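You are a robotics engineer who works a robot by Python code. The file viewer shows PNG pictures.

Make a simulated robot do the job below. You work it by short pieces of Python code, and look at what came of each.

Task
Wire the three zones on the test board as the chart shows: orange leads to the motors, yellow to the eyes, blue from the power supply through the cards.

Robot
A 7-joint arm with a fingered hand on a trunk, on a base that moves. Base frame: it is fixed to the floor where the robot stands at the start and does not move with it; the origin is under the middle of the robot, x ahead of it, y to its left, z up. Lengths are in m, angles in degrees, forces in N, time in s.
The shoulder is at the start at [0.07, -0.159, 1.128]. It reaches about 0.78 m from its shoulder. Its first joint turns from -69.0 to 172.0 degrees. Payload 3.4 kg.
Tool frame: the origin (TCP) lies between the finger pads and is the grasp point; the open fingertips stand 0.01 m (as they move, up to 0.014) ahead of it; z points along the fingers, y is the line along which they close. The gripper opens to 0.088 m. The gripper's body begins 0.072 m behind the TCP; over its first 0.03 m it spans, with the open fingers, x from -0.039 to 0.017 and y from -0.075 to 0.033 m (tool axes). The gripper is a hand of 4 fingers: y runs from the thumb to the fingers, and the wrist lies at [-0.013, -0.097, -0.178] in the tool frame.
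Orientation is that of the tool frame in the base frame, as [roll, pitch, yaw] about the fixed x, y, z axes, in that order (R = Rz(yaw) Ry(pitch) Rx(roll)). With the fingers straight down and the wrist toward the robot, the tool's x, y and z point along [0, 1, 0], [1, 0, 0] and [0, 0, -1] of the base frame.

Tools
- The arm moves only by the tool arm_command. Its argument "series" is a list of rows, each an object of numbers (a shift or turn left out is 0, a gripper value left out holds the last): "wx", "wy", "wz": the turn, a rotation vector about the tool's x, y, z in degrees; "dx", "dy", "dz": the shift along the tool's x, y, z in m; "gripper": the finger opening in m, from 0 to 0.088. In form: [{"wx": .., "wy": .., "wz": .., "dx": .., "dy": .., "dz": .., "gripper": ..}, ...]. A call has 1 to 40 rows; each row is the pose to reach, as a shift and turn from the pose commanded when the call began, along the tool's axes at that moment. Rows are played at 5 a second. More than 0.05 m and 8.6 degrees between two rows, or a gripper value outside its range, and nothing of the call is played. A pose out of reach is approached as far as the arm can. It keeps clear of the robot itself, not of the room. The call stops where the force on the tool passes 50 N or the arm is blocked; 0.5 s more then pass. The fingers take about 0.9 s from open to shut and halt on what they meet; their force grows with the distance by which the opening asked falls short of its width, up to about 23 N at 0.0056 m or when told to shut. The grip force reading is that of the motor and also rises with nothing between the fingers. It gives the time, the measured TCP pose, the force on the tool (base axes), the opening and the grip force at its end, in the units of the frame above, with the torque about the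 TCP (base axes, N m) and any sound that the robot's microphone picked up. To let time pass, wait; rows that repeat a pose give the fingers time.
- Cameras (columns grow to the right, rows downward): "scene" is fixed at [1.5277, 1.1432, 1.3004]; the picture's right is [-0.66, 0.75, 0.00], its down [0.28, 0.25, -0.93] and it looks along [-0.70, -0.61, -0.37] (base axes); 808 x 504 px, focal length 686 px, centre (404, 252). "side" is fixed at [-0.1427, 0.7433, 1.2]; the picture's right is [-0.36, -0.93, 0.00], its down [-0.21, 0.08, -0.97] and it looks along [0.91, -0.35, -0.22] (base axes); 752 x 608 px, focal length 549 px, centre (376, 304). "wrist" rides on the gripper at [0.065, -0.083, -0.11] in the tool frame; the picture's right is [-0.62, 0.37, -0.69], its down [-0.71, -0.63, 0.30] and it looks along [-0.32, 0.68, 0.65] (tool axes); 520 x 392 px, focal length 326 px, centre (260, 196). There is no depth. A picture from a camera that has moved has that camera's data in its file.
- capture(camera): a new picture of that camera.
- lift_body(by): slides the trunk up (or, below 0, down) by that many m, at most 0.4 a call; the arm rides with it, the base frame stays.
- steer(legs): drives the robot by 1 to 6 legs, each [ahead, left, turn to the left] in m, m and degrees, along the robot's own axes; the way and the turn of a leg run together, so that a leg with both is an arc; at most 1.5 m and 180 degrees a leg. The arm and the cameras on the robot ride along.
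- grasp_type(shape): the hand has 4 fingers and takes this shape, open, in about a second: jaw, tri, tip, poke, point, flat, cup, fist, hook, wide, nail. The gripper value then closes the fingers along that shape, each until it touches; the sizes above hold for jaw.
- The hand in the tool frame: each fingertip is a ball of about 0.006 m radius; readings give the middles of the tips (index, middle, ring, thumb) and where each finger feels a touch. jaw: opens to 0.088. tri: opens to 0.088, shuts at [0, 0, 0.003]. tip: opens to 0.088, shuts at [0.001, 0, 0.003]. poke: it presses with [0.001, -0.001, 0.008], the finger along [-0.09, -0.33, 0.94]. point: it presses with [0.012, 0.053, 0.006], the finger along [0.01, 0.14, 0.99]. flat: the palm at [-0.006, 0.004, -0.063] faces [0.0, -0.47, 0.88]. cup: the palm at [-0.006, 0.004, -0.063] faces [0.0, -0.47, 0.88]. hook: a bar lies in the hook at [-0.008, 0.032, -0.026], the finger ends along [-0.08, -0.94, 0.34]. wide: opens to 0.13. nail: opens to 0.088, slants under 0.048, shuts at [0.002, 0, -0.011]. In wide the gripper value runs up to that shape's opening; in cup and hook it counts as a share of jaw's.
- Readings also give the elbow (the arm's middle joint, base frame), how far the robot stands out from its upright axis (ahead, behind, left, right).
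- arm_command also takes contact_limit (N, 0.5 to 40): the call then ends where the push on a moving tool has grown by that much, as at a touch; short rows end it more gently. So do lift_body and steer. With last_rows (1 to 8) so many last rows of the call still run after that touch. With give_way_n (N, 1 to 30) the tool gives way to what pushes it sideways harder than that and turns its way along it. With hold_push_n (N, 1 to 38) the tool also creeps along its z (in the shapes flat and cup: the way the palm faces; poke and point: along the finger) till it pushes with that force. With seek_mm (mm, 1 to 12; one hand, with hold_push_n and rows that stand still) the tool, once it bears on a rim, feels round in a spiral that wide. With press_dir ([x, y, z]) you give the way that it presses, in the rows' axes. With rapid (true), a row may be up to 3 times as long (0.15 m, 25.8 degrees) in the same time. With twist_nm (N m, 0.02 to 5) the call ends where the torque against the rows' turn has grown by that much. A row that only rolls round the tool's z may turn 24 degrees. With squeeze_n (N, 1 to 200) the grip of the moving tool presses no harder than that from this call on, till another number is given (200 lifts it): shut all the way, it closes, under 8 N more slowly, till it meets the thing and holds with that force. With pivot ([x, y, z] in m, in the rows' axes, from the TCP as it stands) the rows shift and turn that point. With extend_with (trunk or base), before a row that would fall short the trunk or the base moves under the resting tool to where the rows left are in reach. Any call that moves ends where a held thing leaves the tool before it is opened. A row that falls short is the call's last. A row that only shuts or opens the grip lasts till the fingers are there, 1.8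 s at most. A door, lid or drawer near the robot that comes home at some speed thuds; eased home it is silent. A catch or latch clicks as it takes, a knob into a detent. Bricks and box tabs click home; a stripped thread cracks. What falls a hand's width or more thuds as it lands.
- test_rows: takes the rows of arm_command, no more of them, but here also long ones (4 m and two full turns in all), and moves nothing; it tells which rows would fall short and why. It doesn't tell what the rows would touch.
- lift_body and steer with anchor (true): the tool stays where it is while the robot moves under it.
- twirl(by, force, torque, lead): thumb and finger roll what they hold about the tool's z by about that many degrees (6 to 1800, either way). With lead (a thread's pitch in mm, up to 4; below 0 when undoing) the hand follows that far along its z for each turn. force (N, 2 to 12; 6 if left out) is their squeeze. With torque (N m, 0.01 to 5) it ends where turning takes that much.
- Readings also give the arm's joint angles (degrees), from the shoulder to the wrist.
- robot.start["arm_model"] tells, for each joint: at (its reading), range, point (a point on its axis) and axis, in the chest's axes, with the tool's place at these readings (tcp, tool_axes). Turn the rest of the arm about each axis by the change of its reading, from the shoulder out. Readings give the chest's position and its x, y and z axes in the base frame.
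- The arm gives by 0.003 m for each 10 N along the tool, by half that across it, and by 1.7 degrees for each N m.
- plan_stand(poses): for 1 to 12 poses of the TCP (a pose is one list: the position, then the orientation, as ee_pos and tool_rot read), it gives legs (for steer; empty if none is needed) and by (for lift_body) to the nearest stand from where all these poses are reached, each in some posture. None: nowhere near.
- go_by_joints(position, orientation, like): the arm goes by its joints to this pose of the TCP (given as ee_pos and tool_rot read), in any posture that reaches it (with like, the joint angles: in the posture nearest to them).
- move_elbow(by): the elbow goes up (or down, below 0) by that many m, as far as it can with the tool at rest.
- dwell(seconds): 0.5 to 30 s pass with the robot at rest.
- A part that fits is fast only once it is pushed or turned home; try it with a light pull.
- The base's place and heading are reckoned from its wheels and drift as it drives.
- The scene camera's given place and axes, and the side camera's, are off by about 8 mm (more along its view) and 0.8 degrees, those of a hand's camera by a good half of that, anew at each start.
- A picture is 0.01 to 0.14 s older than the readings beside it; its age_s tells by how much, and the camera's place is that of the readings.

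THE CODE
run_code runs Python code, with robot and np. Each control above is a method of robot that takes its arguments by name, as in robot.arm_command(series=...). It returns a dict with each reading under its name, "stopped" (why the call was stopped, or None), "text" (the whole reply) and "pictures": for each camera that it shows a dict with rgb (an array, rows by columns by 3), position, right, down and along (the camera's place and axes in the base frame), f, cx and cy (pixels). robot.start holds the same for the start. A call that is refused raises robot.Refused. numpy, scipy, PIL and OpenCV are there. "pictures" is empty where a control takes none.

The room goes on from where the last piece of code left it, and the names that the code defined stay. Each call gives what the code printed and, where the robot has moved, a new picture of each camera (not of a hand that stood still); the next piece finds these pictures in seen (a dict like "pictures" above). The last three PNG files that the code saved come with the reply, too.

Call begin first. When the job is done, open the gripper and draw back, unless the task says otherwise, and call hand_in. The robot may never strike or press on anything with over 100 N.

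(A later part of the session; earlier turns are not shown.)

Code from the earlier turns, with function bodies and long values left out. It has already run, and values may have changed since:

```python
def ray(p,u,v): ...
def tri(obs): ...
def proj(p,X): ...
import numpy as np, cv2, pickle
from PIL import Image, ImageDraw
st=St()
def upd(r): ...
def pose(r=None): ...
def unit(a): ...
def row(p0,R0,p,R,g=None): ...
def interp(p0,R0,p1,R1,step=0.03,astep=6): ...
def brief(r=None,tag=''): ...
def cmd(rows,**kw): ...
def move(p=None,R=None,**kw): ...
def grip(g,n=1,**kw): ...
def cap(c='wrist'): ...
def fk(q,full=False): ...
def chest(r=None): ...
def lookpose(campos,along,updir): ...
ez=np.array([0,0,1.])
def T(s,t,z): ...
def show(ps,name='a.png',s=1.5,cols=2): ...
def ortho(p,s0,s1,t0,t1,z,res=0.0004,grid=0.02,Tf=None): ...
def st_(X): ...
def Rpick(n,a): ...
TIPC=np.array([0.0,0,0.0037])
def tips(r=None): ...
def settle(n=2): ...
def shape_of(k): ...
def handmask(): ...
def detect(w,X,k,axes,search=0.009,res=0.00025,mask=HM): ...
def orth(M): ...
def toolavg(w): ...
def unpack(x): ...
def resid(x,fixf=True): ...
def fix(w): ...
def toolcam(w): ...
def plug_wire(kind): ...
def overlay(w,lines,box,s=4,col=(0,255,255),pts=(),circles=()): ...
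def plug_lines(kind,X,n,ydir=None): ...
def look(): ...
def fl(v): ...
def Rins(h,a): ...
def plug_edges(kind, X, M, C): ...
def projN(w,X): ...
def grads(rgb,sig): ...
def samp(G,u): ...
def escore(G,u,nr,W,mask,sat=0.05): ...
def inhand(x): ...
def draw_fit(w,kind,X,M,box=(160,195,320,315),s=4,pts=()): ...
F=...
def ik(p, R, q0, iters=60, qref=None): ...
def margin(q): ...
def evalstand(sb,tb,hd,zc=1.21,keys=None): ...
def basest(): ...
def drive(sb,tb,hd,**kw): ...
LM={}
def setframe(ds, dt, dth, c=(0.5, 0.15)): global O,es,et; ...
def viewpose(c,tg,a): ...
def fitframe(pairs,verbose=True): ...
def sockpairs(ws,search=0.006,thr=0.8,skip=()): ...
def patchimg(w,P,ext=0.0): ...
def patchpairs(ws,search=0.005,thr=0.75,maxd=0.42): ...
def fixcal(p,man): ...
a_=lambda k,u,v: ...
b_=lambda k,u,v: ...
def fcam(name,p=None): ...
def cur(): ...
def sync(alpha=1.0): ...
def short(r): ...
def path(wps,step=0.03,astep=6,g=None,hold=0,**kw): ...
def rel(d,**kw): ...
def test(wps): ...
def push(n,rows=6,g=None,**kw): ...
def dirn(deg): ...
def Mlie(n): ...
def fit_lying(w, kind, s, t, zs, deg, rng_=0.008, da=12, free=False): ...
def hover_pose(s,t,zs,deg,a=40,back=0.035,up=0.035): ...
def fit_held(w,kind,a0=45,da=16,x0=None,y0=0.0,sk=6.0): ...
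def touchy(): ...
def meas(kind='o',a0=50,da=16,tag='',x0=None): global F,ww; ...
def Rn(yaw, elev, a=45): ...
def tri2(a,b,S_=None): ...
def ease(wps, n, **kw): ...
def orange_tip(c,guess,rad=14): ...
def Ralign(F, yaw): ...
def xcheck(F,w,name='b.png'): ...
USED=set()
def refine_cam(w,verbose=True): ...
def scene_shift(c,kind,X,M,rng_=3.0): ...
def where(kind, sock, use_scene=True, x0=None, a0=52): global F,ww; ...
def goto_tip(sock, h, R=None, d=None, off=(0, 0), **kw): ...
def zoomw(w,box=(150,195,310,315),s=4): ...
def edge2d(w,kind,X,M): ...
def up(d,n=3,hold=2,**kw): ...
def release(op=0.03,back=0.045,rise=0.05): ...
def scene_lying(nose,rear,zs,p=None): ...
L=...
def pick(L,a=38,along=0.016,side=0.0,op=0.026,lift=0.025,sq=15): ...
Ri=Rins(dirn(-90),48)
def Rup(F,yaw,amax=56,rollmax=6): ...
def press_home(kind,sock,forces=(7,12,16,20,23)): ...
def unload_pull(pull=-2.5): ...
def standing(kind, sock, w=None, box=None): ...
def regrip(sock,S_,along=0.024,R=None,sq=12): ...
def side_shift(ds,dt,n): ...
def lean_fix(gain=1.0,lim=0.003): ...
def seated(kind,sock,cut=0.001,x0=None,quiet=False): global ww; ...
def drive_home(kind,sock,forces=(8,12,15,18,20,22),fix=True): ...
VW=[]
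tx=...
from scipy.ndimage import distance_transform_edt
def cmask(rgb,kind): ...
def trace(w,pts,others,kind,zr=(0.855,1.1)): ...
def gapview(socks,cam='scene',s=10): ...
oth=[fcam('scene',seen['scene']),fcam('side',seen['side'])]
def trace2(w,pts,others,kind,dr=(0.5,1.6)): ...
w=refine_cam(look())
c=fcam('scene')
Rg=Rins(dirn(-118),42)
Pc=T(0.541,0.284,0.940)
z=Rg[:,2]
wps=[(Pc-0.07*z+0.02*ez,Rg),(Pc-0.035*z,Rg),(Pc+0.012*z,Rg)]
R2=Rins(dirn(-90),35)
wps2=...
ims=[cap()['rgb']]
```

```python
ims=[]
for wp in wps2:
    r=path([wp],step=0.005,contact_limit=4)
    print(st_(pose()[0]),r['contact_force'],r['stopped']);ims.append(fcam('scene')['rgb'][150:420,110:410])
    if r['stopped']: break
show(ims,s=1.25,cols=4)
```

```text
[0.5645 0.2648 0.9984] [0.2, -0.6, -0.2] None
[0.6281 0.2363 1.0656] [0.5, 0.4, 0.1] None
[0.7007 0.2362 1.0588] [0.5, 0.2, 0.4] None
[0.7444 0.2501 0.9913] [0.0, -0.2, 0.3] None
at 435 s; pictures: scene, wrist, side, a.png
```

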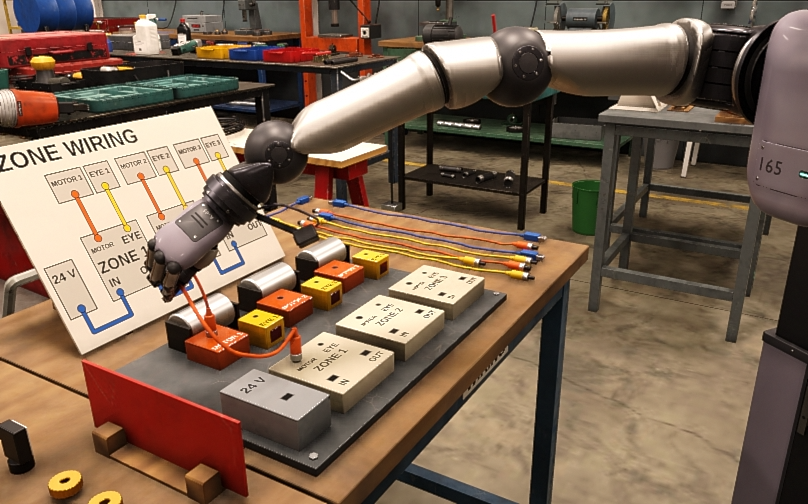

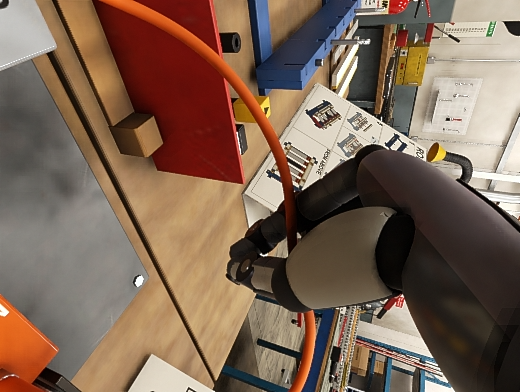

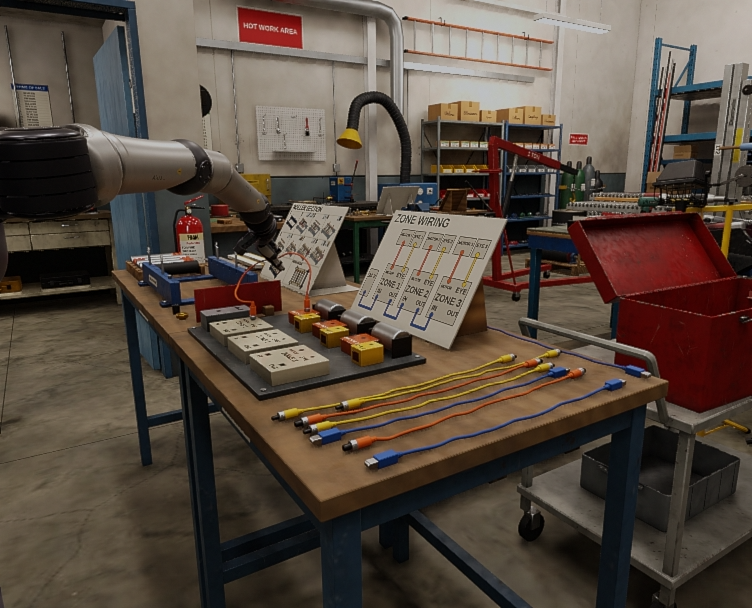

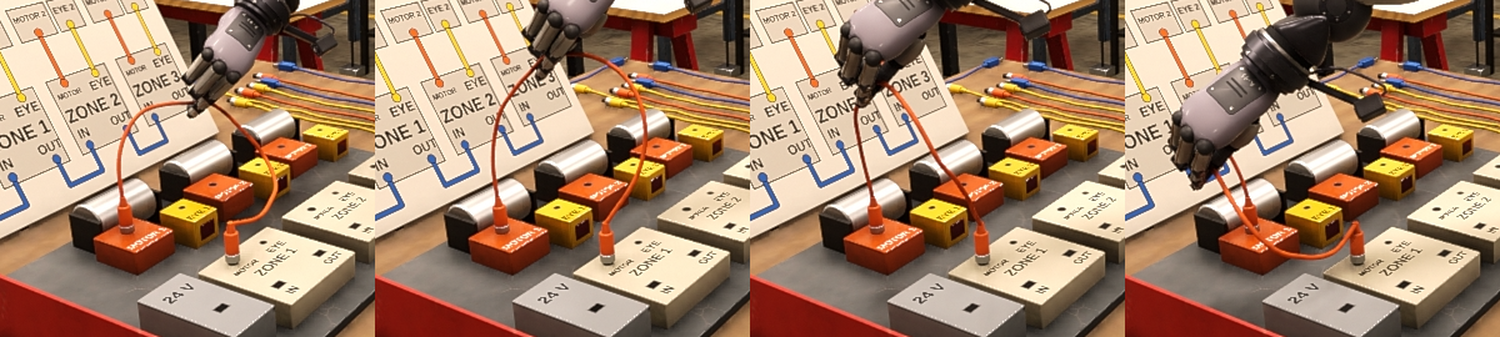

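```python
wp=(T(0.738,0.315,0.975),R2);print(test([wp]))
r=path([wp],step=0.006,contact_limit=4);print(r['stopped'])
grip(0.04,3)
r=path([(T(0.72,0.28,1.04),R2),(T(0.66,0.12,1.08),R2)],step=0.012,hold=5);brief()
c=fcam('scene');c2=fcam('side')
Image.fromarray(np.hstack([overlay(c,[],(60,230,380,430),3),overlay(c2,[],(190,240,370,390),4)])).save('a.png')
```

```text
would fall short: row 1 (row 1: the arm is stretched; short by 0.055 m and 0.0 degrees; no clear posture reaches the last pose from here; it does with the base 0.1 m ahead and 0.0 to the left; with extend_with the robot looks for a place from which the rows are in reach)

!! p [1.2022, 0.5188, 0.9865] [179.9, 35.0, 103.6] F [-0.6, 0.4, 0.0] w 0.0 5.6 q [88, 11, 15, 12, -4, -28, -63]  {'out of reach, approached as far as the arm can': 'row 4 (row 4: the arm is stretched; short by 0.009 m and 0.0 degrees)'}
None
 p [1.0903, 0.6425, 1.0809] [179.9, 35.0, 103.6] F [0.8, 0.2, -0.2] w 0.0393 0.0 q [144, 4, -1, 100, 0, 5, -53]  {'mean force': [0.02, 0.08, -0.3]}
at 443 s; pictures: scene, wrist, side, a.png
```

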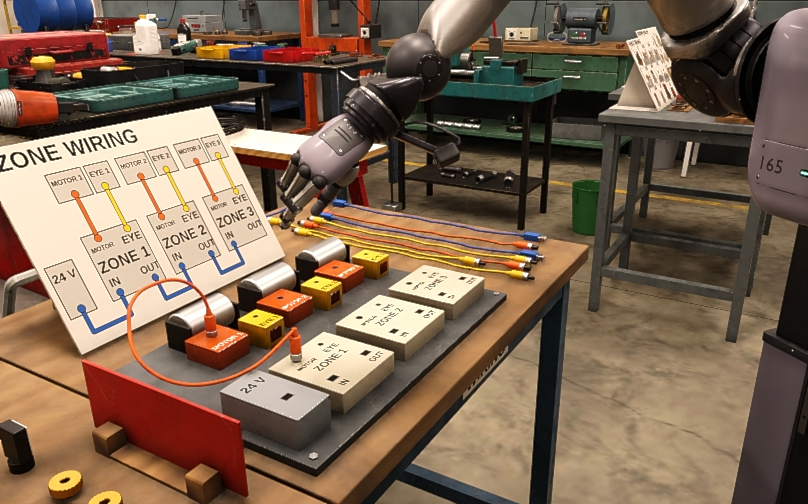

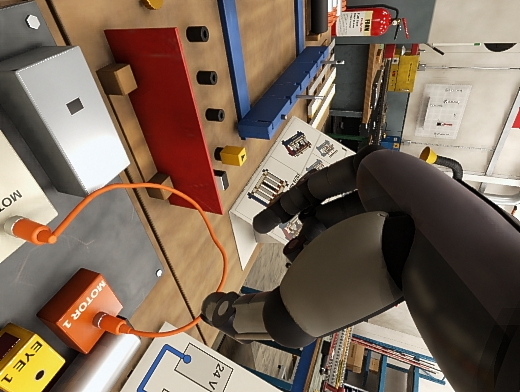

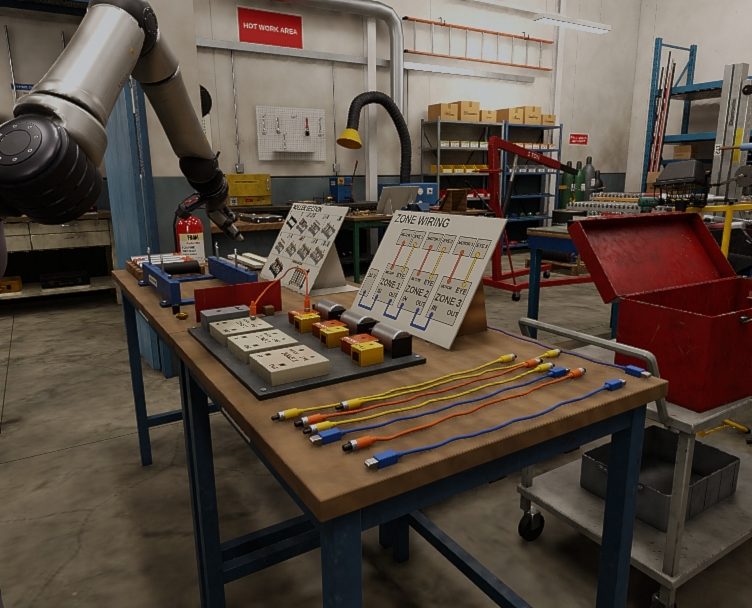

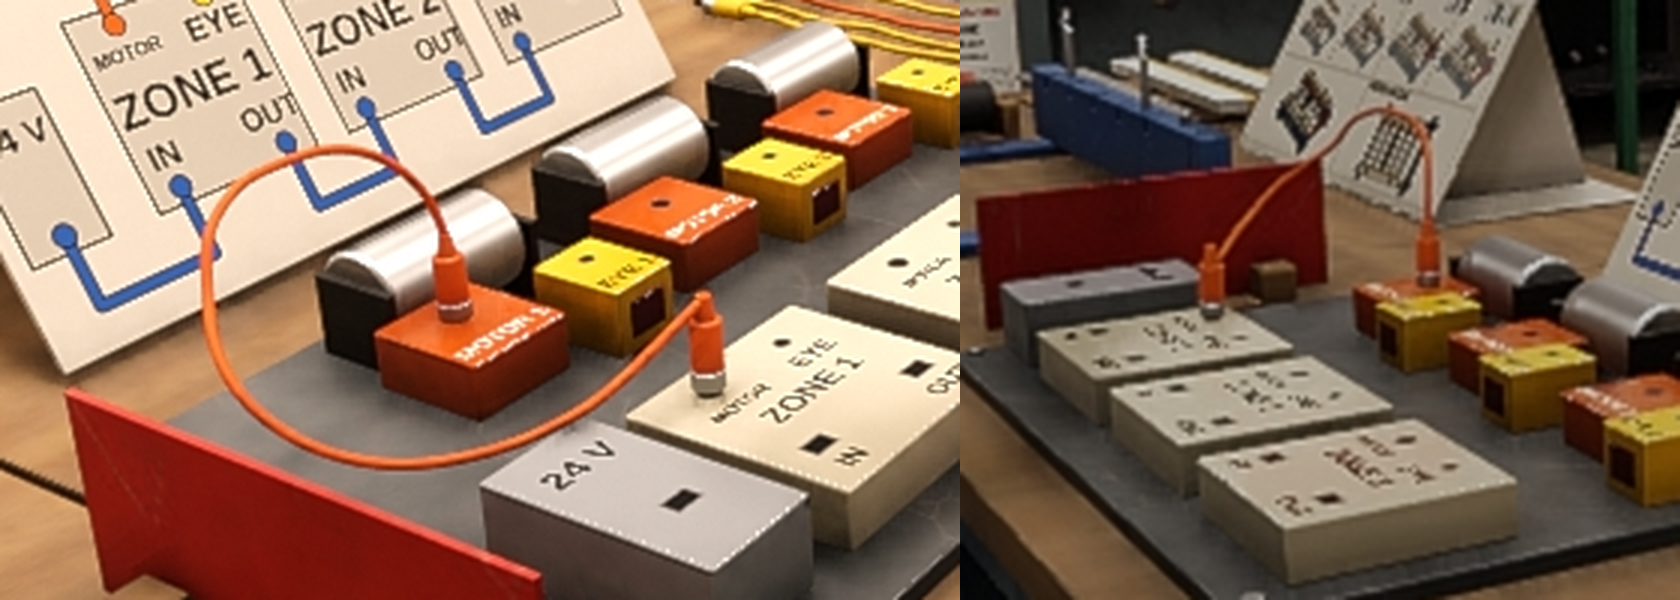

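```python
def approach_standing(sock,yaw=-90,a=45,along=0.022,gap=0.002):
    R=Rins(dirn(yaw),a);X=T(*LM[sock])+(along+gap)*ez;p=X-R@TIPC;h=dirn(yaw)
    grip(0.028)
    wps=[(p+0.05*h+0.05*ez,R),(p+0.03*h+0.012*ez,R)];tx=test(wps+[(p,R)])
    if tx!='ok': print(tx);return False
    path(wps,hold=2);return True
approach_standing('cM1');ims=[standing('o','cM1')];S_=st.S.copy()
regrip('cM1',S_,0.022)
ims.append(seated('o','cM1',cut=0.001,x0=[45,0,0,22,-2,0]))
r=push(10,12,squeeze_n=30);print(r['mean force'],r.get('heard'));ims.append(seated('o','cM1',cut=0.0005,x0=st.G['x']))
show(ims,s=0.8,cols=3)
```

```text
standing cM1 lean [ 2.9 -3.1] gap mm 3.0 [-0.4  0.3] 56
regrip 0.01 11.9 [1.2, 0.27, 0.13] [[0.0002, 0.0069, 0.0043], None, None, [-0.0002, -0.0077, 0.0026]]
   fit [47.8 -2.   0.  21.4 -2.3 -0.3] 64 | gap 2.8 off [-0.2  0.2] | lean [ 2.2 -2.9]
[1.08, 1.04, 7.37] None
   fit [47.9  2.5  1.4 19.1 -2.9  0.1] 61 | gap 1.9 off [-0.1  0.1] | lean [-2.  -2.7]
at 453 s; pictures: scene, wrist, side, a.png
```

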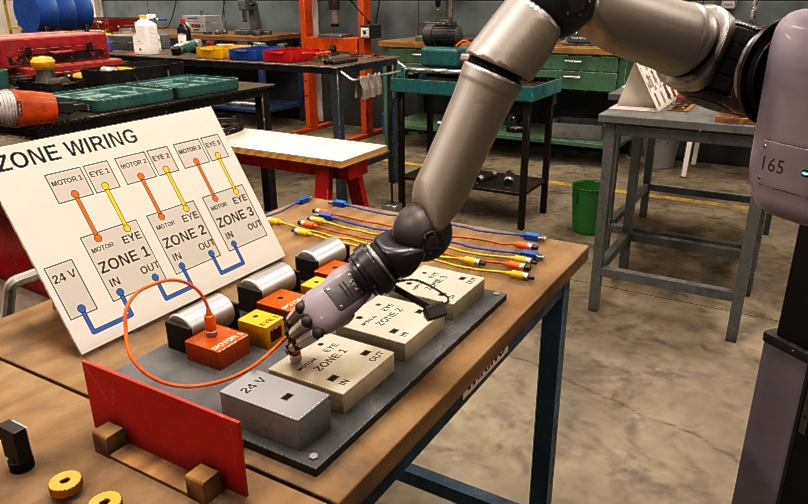

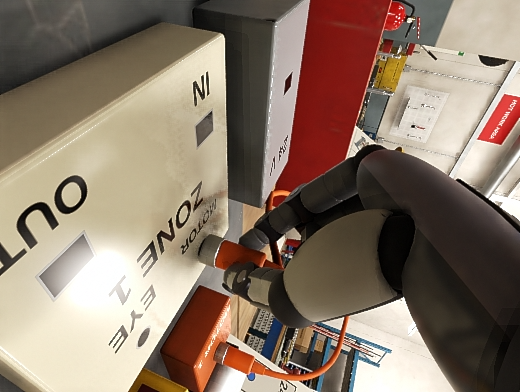

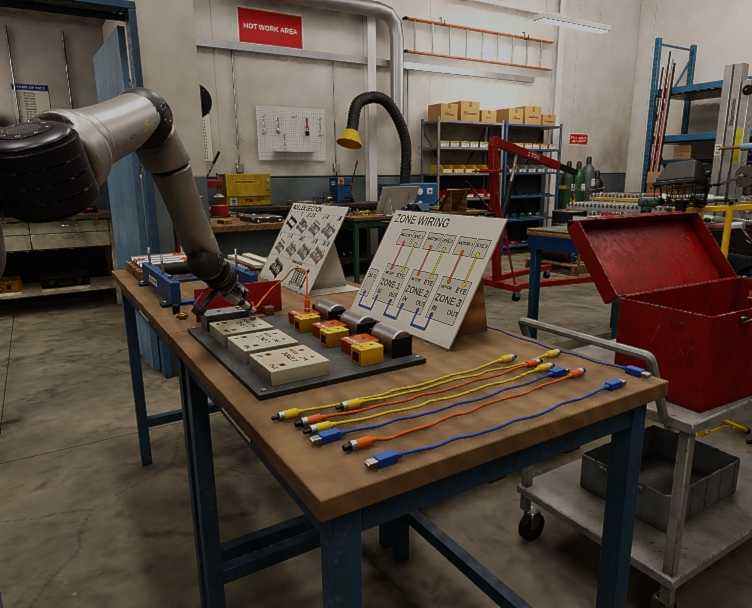

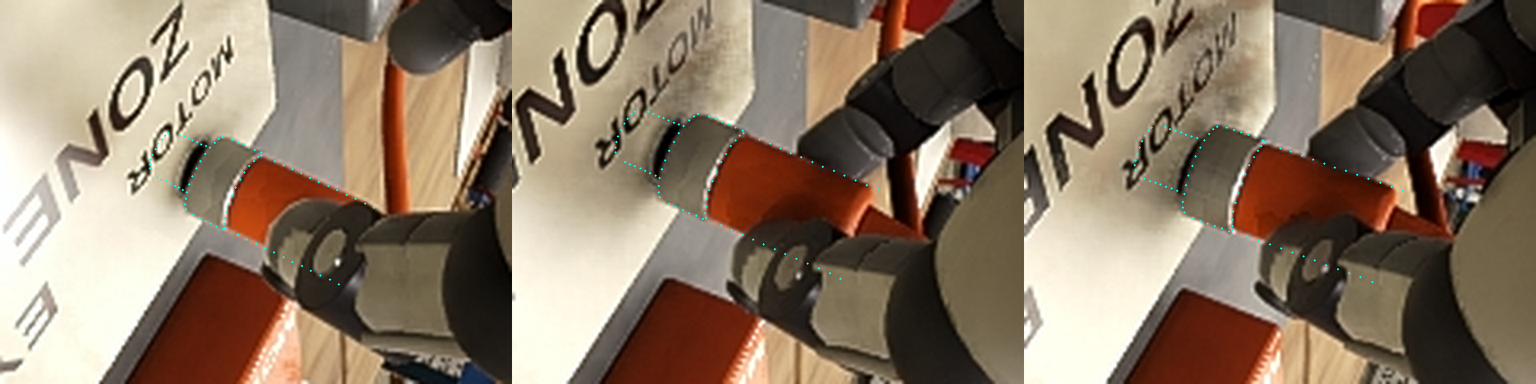

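```python
sn,im=drive_home('o','cM1',forces=(12,15,17));print(sn);show([im],s=1)
```

```text
12 N shift [-0.6 -0.9] F [ 0.9 -0.6 11.1]  
   fit [45.6  0.7 -0.2 19.3 -2.5 -0. ] 62 | gap 0.1 off [-0.1 -0.1] | lean [ 0.  -0.2]
15 N shift [ 0.  -0.1] F [-0.2 -0.6 14.4]  
   fit [46.6  1.1  0.3 19.  -2.7  0.1] 63 | gap -0.0 off [-0.1 -0.1] | lean [-0.3 -1. ]
17 N shift [-0.1 -0.3] F [ 0.1  0.1 16.6]  
   fit [46.6  0.9 -0.3 18.8 -2.8 -0. ] 64 | gap -0.2 off [-0.1 -0.1] | lean [-0.1 -1. ]
False
at 460 s; pictures: scene, wrist, side, a.png
```

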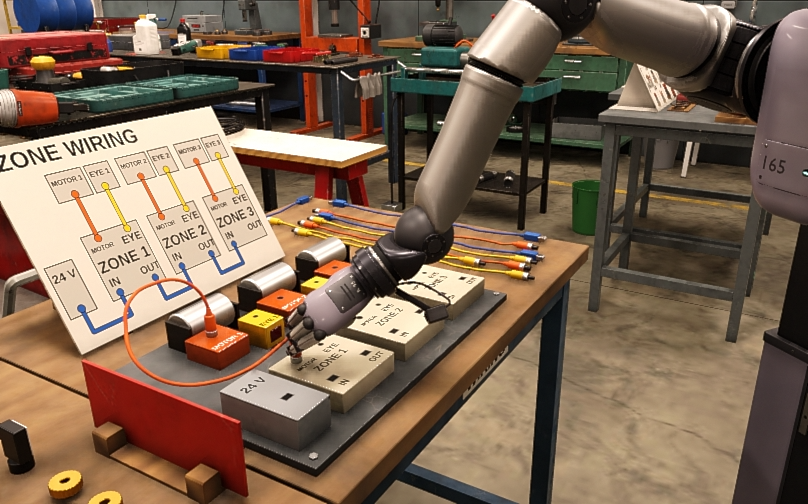

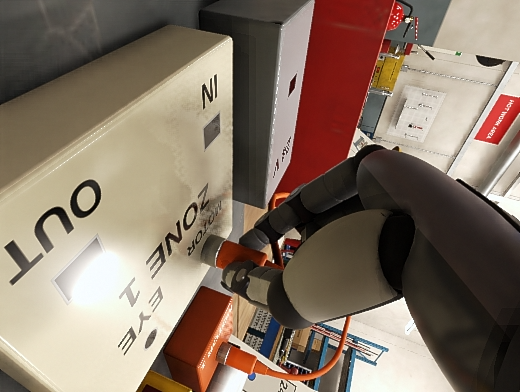

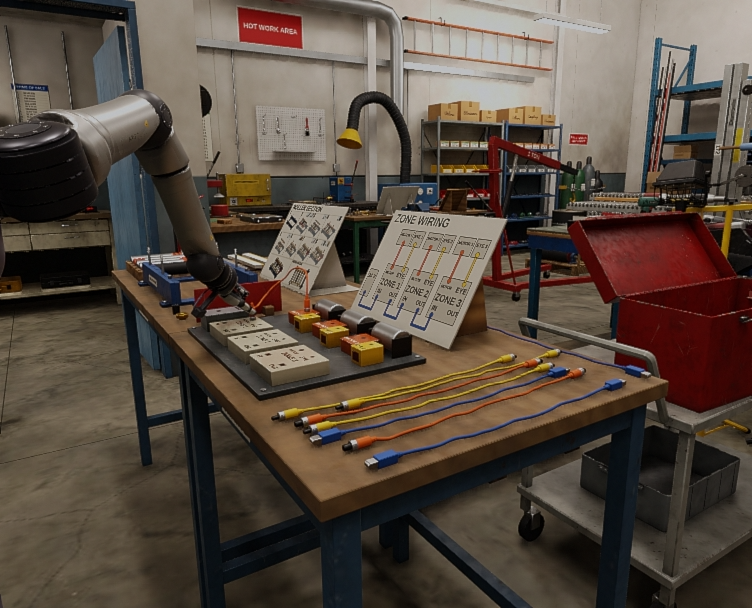

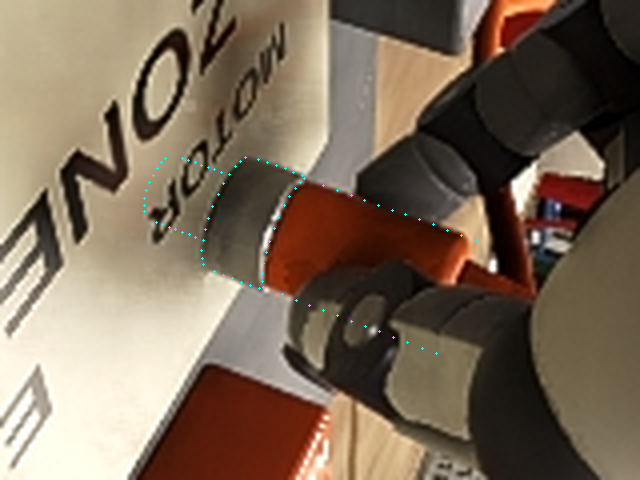

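```python
def unload(target=3.0):
    f=st.r['contact_force'][2]
    if f>target+3: r=up(0.00045*(f-target),3,3)
    else: r=settle(3)
    for i in range(8):
        f=r['mean force'][2]
        if f<target+1: break
        r=up(min(0.0005*(f-target)+0.0005,0.003),1,3)
    return r['mean force']
def finish(kind,sock,back=0.05):
    f=unload();cmd([{'gripper':0.0}]*2,squeeze_n=8);USED.add(sock)
    cmd([{'gripper':0.028}]*3);sync();p,R=cur();h=unit(-R[:,2]*[1,1,0])
    path([(p+0.010*h+0.004*ez,R),(p+0.03*h+0.012*ez,R)],step=0.008,hold=2)
    im=standing(kind,sock)
    path([(p+back*h+0.03*ez,R),(p+(back+0.01)*h+0.06*ez,R)],step=0.012)
    return im
im=finish('o','cM1');show([im],s=1);Image.fromarray(gapview(['M1','cM1'])).save('b.png')
```

```text
standing cM1 lean [3.8 2.8] gap mm 1.0 [-0.7 -0.5] 60
at 469 s; pictures: scene, wrist, side, a.png, b.png
```

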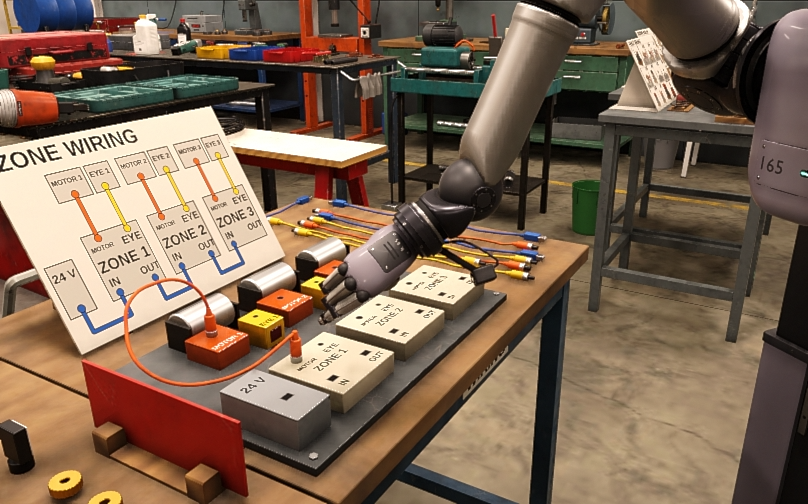

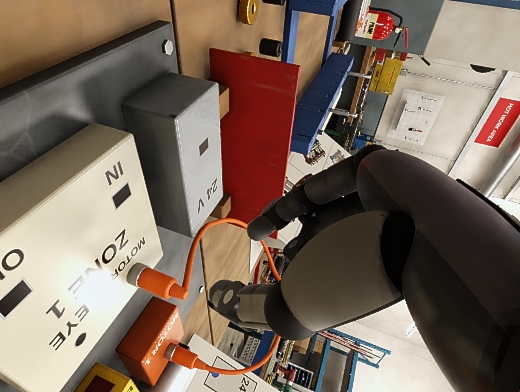

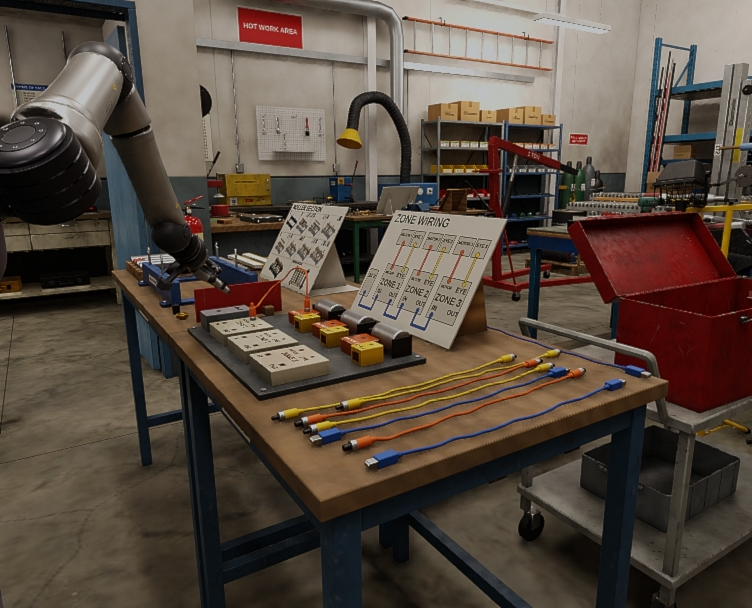

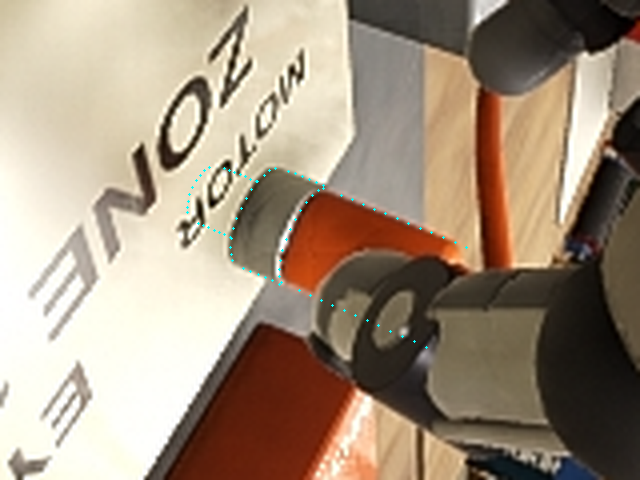

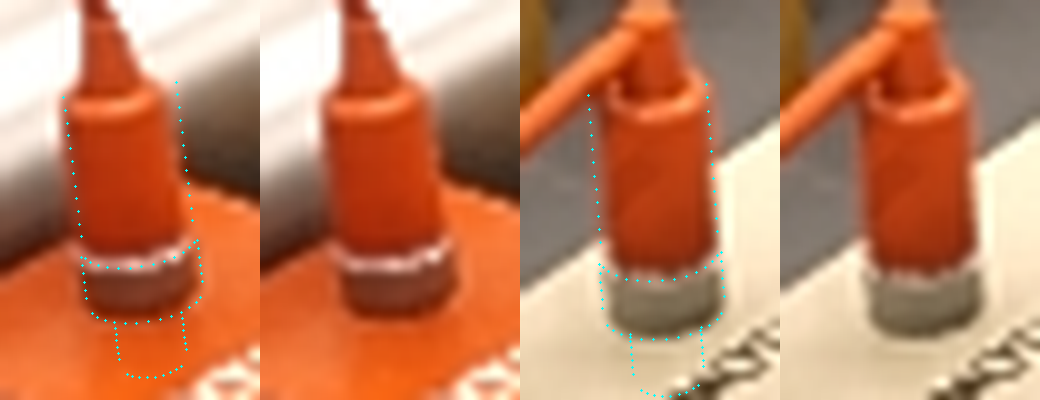

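```python
def goto_lying(kind,s_,t_,zs,deg,via=(),a=40,up=0.05,da=12,rng_=0.008,reg=True):
    global L
    hp=hover_pose(s_,t_,zs,deg,a=a,up=up,back=0.04);wps=list(via)+[hp];tx=test(wps)
    if tx!='ok': print(tx);return None
    r=path(wps,hold=2);w=look()
    if reg: w=refine_cam(w)
    L=fit_lying(w,kind,s_,t_,zs,deg,da=da,rng_=rng_);return L
s_,t_,deg=scene_lying((533,277),(508,273),0.85);print(s_,t_,deg)
L=goto_lying('y',0.203,0.036,0.85,-90,via=[(T(0.52,0.06,1.05),Rins(dirn(-90),20)),(T(0.30,0.10,1.03),Rn(-90,-25))])
ims=[L['im']];brief()
ok=pick(L,a=38,along=0.021,sq=24);print(ok)
if ok: ims.append(meas('y',40)[:400,:480])
show(ims,s=1)
```

```text
0.20005813108214168 0.04062216215422403 -95.95076505691853
 reg ['tM3', 'tI3', 'tO3', 'cM3', 'IN3', 'OUT3'] shift [-0.5  0.3 -0.7] rms 0.16
lying [202.4  36.9 -91.9   1.2   0.   -0. ] score 86
 p [0.6365, 0.5725, 0.9093] [-179.5, -50.2, 103.3] F [-0.7, 0.1, 1.1] w 0.027 0.1 q [115, 68, -25, 62, 25, -93, -101]  {'mean force': [-0.17, -0.3, -0.11]}
down [0.0007 0.0006] [-0.06, -0.41, 0.84] [[-0.004, 0.02, 0.01], None, None, [-0.004, -0.022, 0.01]]
lifted 0.003 9.7 [[0.0021, 0.0055, 0.0041], None, None, [0.0011, -0.0074, 0.0036]]
False
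at 486 s; pictures: scene, wrist, side, a.png
```

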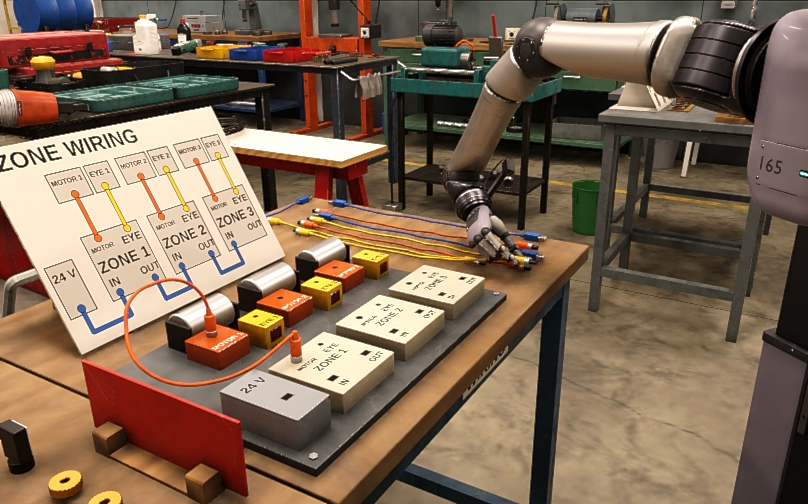

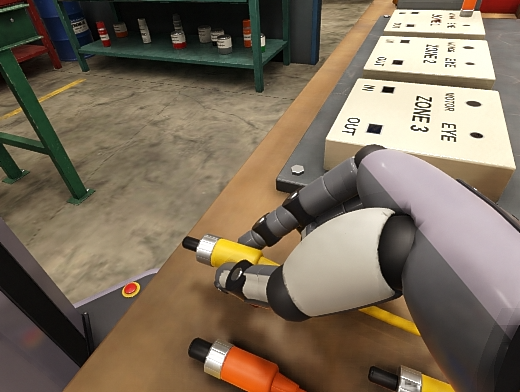

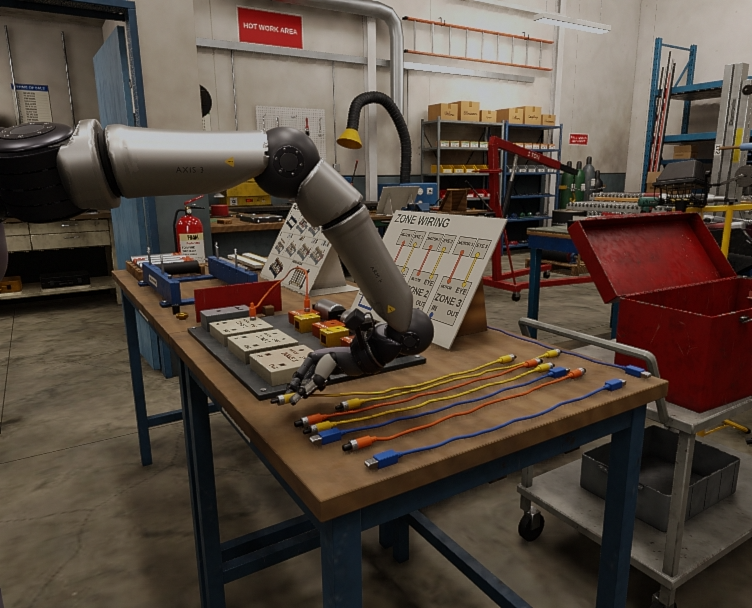

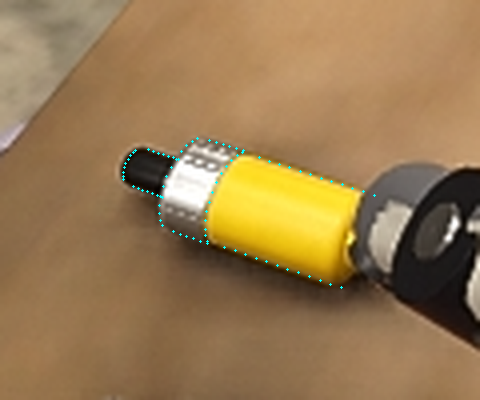

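```python
exec(open('lib4.py').read().split('def pick')[0].split('def hover_pose')[0][:0])
def held():
    t=st.r.get('touch');return bool(t and t[0] and t[3] and t[0][1]-t[3][1]>0.009)
print(held());im0=meas('y',42)
s0=st_(cur()[0])
wps=[(T(s0[0],s0[1]+0.03,1.0),Rn(-90,5,42)),(T(s0[0]+0.03,0.13,1.18),Rn(-55,25,42)),(T(s0[0]+0.05,0.16,1.34),Rn(-25,48,42))]
print(test(wps+[(T(0.30,0.15,1.40),Rn(-25,48,42)),(T(0.38,0.08,1.39),Rn(-25,48,42))]))
show([im0],s=1)
```

```text
True
 [44.4  2.2 -0.3 20.9 -1.  -0.8] 98 tip [0.1985 0.0103 0.8864] n s,t,z [-0.071 -0.991  0.114]
ok
at 486 s; pictures: scene, wrist, side, a.png
```

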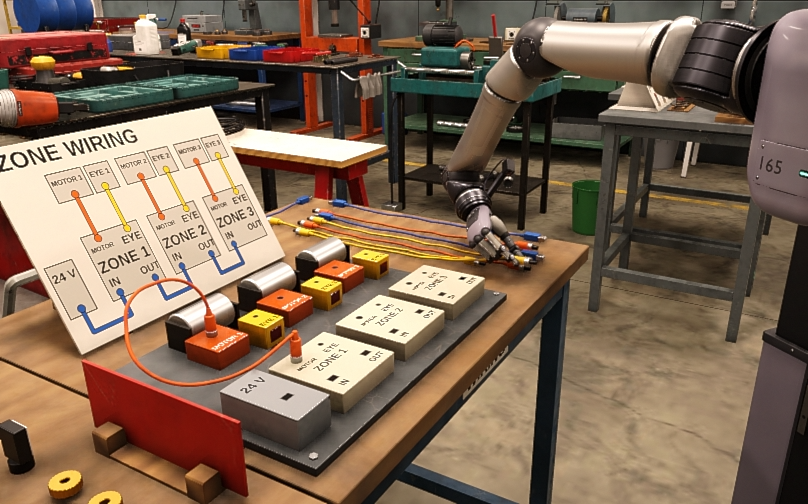

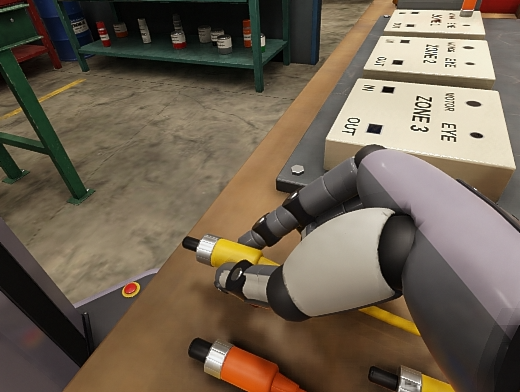

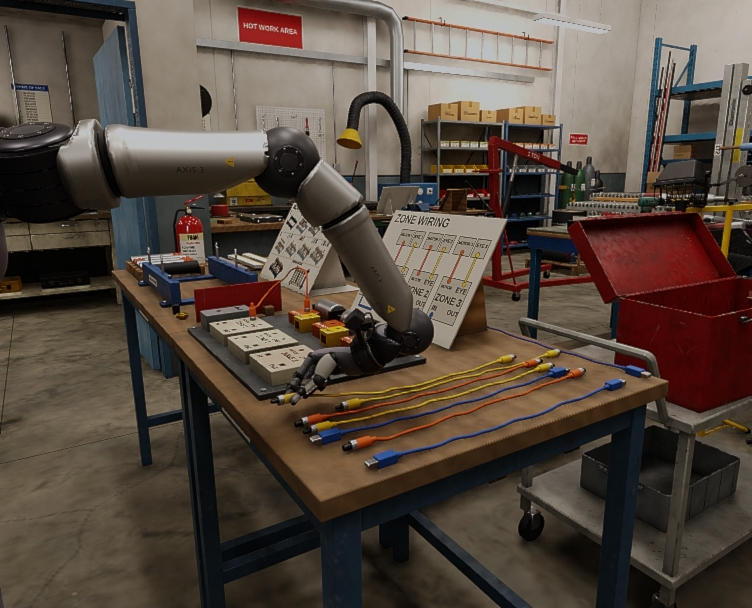

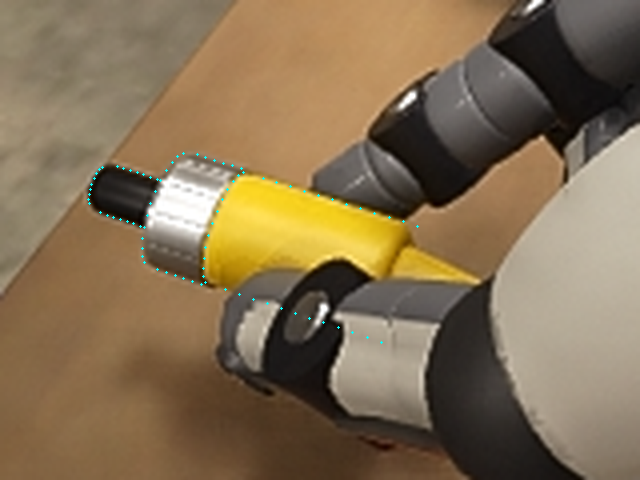

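```python
Rh=Rn(-25,48,42)
wps=[(T(0.21,0.07,1.0),Rn(-90,5,42)),(T(0.25,0.14,1.18),Rn(-55,25,42)),(T(0.275,0.17,1.32),Rh)]
r=ease(wps,45,hold=5);print(held());im=meas('y',x0=F['x'],a0=F['x'][0])
r=ease([(T(0.275,0.17,1.385),Rh)],14,hold=3)
def hang_xy(kind,guess,n=4,dt=0.5):
    P=[]
    for i in range(n):
        out=[]
        for c in(fcam('scene'),fcam('side')):
            u=proj(c,T(*guess)).astype(int);m=cmask(c['rgb'],kind)[u[1]-5:u[1]+6,u[0]-35:u[0]+36];yy,xx=np.nonzero(m)
            if len(xx)==0: break
            out.append((c,np.median(xx)+u[0]-35+.5,u[1]+.5))
        if len(out)==2: P.append(st_(tri(out)[0]))
        upd(robot.dwell(seconds=dt))
    return np.array(P)
r=ease([(T(0.375,0.085,1.385),Rh)],30,hold=3);brief()
show([im],s=1)
```

```text
True
 [42.9  1.1 -0.6 21.4 -2.   0.3] 83 tip [0.2969 0.1579 1.3421] n s,t,z [ 0.588 -0.298  0.752]
 p [0.8035, 0.6082, 1.3835] [0.3, -84.1, -141.5] F [-0.2, 1.2, -1.1] w 0.0042 9.9 q [167, 1, -72, 118, 101, -104, -29]  {'mean force': [-0.07, 0.18, -0.52], 'touch': [[0.001, 0.0071, 0.0035], None, None, [0.0013, -0.0072, 0.0029]]}
at 507 s; pictures: scene, wrist, side, a.png
```

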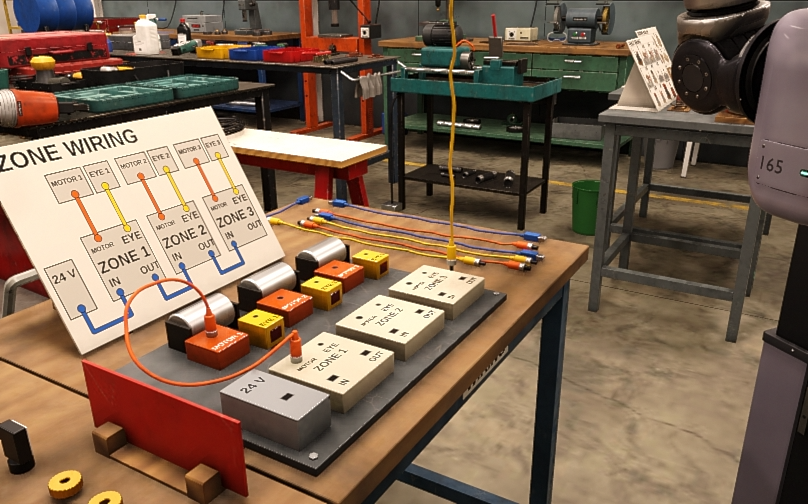

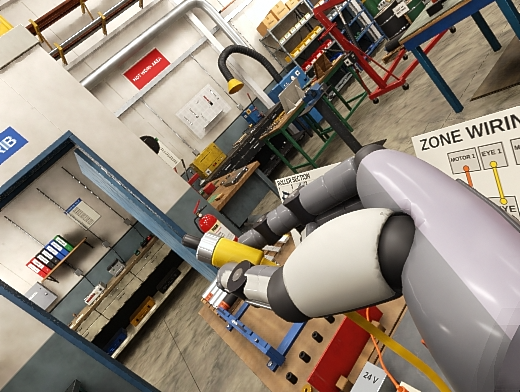

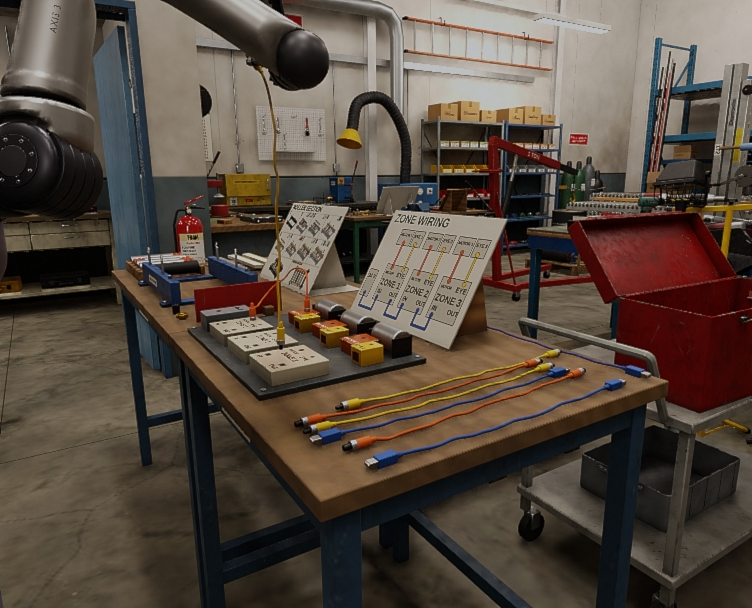

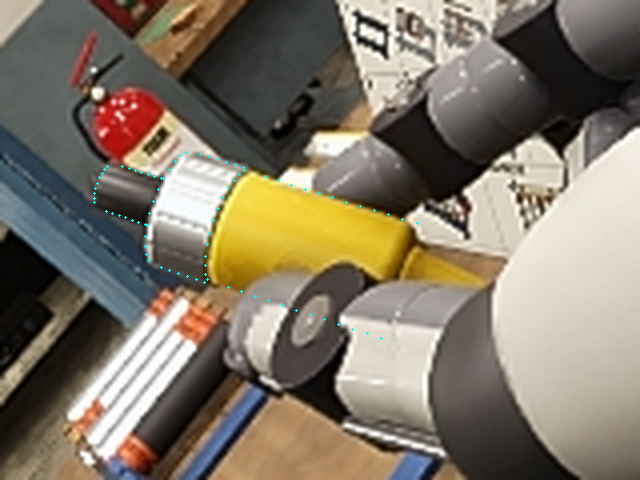

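```python
tl,e=tri2((452,270),(281,349));print(tl,e)
P=hang_xy('y',(0.345,0.105,0.975));print(P.mean(0),P.std(0))
p0=st_(cur()[0]);sh=np.array([0.345,0.09])-P.mean(0)[:2];print(sh)
r=ease([(T(p0[0]+sh[0],p0[1]+sh[1],p0[2]),Rh),(T(p0[0]+sh[0],p0[1]+sh[1],p0[2]-(tl[2]-0.889)),Rh)],18,hold=8)
ims=[fcam('scene')['rgb'][190:330,380:530]]
Ri=Rins(dirn(-80),46)
wps=[(T(0.44,0.12,1.325),Rn(-30,38,42)),(T(0.515,0.18,1.21),Rn(-42,10,42)),(T(0.56,0.21,1.10),Rn(-60,-35,42)),(T(0.59,0.245,1.0),Rn(-80,-80,42)),(T(*LM['E1'])+0.03*ez-Ri@F['tip'],Ri)]
tx=test(wps);print(tx)
if tx=='ok':
    r=ease(wps,55,hold=3);brief()
    ims.append(fcam('scene')['rgb'][190:330,380:530]);show(ims,'b.png',s=3)
    cmd([{'gripper':0.0}]*3,squeeze_n=14)
    d=where('y','E1',a0=48);Image.fromarray(st.im).save('a.png')
```

```text
[0.3514 0.0889 0.9106] [0.0007, 0.0007]
code77:3: RuntimeWarning: Mean of empty slice.
  P=hang_xy('y',(0.345,0.105,0.975));print(P.mean(0),P.std(0))
numpy/_core/_methods.py:144: RuntimeWarning: invalid value encountered in scalar divide
  ret = ret.dtype.type(ret / rcount)
numpy/_core/_methods.py:222: RuntimeWarning: Degrees of freedom <= 0 for slice
  ret = _var(a, axis=axis, dtype=dtype, out=out, ddof=ddof,
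numpy/_core/_methods.py:180: RuntimeWarning: invalid value encountered in divide
  arrmean = um.true_divide(arrmean, div, out=arrmean,
numpy/_core/_methods.py:214: RuntimeWarning: invalid value encountered in scalar divide
  ret = ret.dtype.type(ret / rcount)
nan nan
code77:4: RuntimeWarning: Mean of empty slice.
  p0=st_(cur()[0]);sh=np.array([0.345,0.09])-P.mean(0)[:2];print(sh)
Traceback (most recent call last):
  File "code77", line 4, in <module>
    p0=st_(cur()[0]);sh=np.array([0.345,0.09])-P.mean(0)[:2];print(sh)
                                               ~~~~~~~~~^^^^
IndexError: invalid index to scalar variable.
at 511 s; pictures: scene, wrist, side
```

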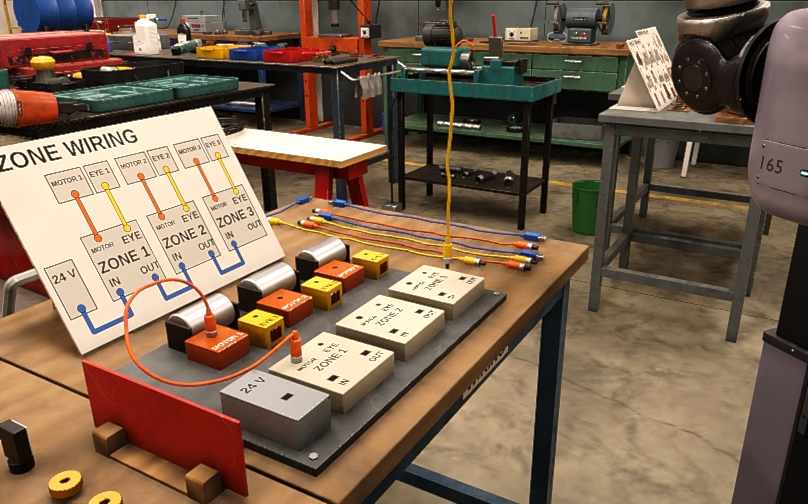

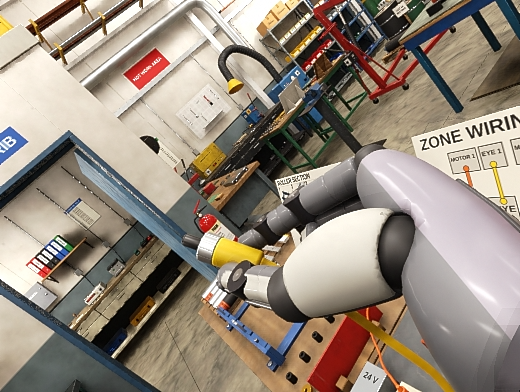

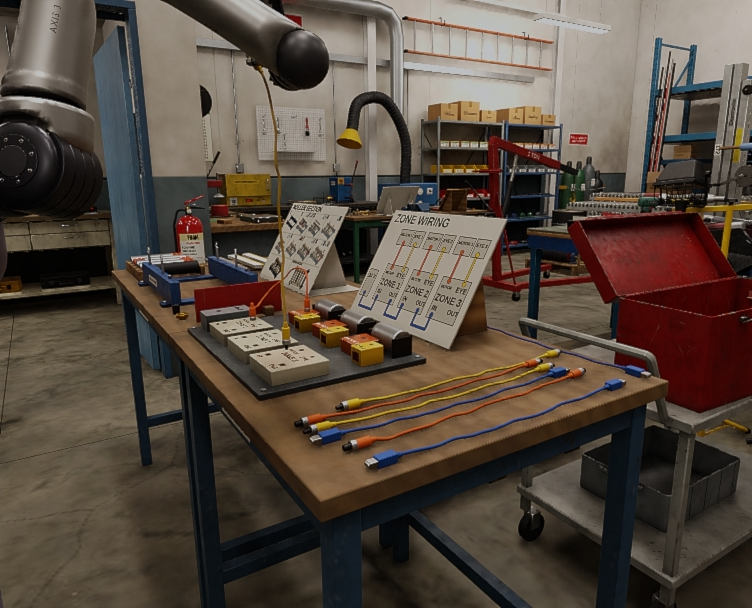

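```python
p0=st_(cur()[0])
r=ease([(T(p0[0]-0.004,p0[1]-0.004,p0[2]-0.022),Rh)],12,hold=8)
ims=[fcam('scene')['rgb'][190:330,380:530]]
Ri=Rins(dirn(-80),46)
wps=[(T(0.44,0.12,1.325),Rn(-30,38,42)),(T(0.515,0.18,1.21),Rn(-42,10,42)),(T(0.56,0.21,1.10),Rn(-60,-35,42)),(T(0.59,0.245,1.0),Rn(-80,-80,42)),(T(*LM['E1'])+0.03*ez-Ri@F['tip'],Ri)]
tx=test(wps);print(tx)
if tx=='ok':
    r=ease(wps,55,hold=3);brief()
    ims.append(fcam('scene')['rgb'][190:330,380:530]);show(ims,'b.png',s=3)
    cmd([{'gripper':0.0}]*3,squeeze_n=14)
    d=where('y','E1',a0=48);Image.fromarray(st.im).save('a.png')
```

```text
ok
 p [1.0647, 0.4947, 0.9598] [-179.9, 46.0, 93.8] F [0.8, -0.3, 0.4] w 0.0039 10.0 q [97, -20, -56, 81, 150, -33, -153]  {'mean force': [0.18, 0.1, 0.0], 'touch': [[0.0016, 0.0072, 0.0042], None, None, [0.0009, -0.0064, 0.0027]]}
 reg ['bM1', 'M2'] shift [-0.2  0.2  0.5] rms 0.17
 scene shift [-0.2  0.3] q 0.95
 fit [50.2  3.8 -0.9 20.8 -1.6 -0.5] 119 | tip-socket mm [-0.9 -5.1 30.3] -> [-0.8 -5.  30.2] | lean s,t [-2.9 -4.9] | cam z 0.991
at 529 s; pictures: scene, wrist, side, b.png, a.png
```

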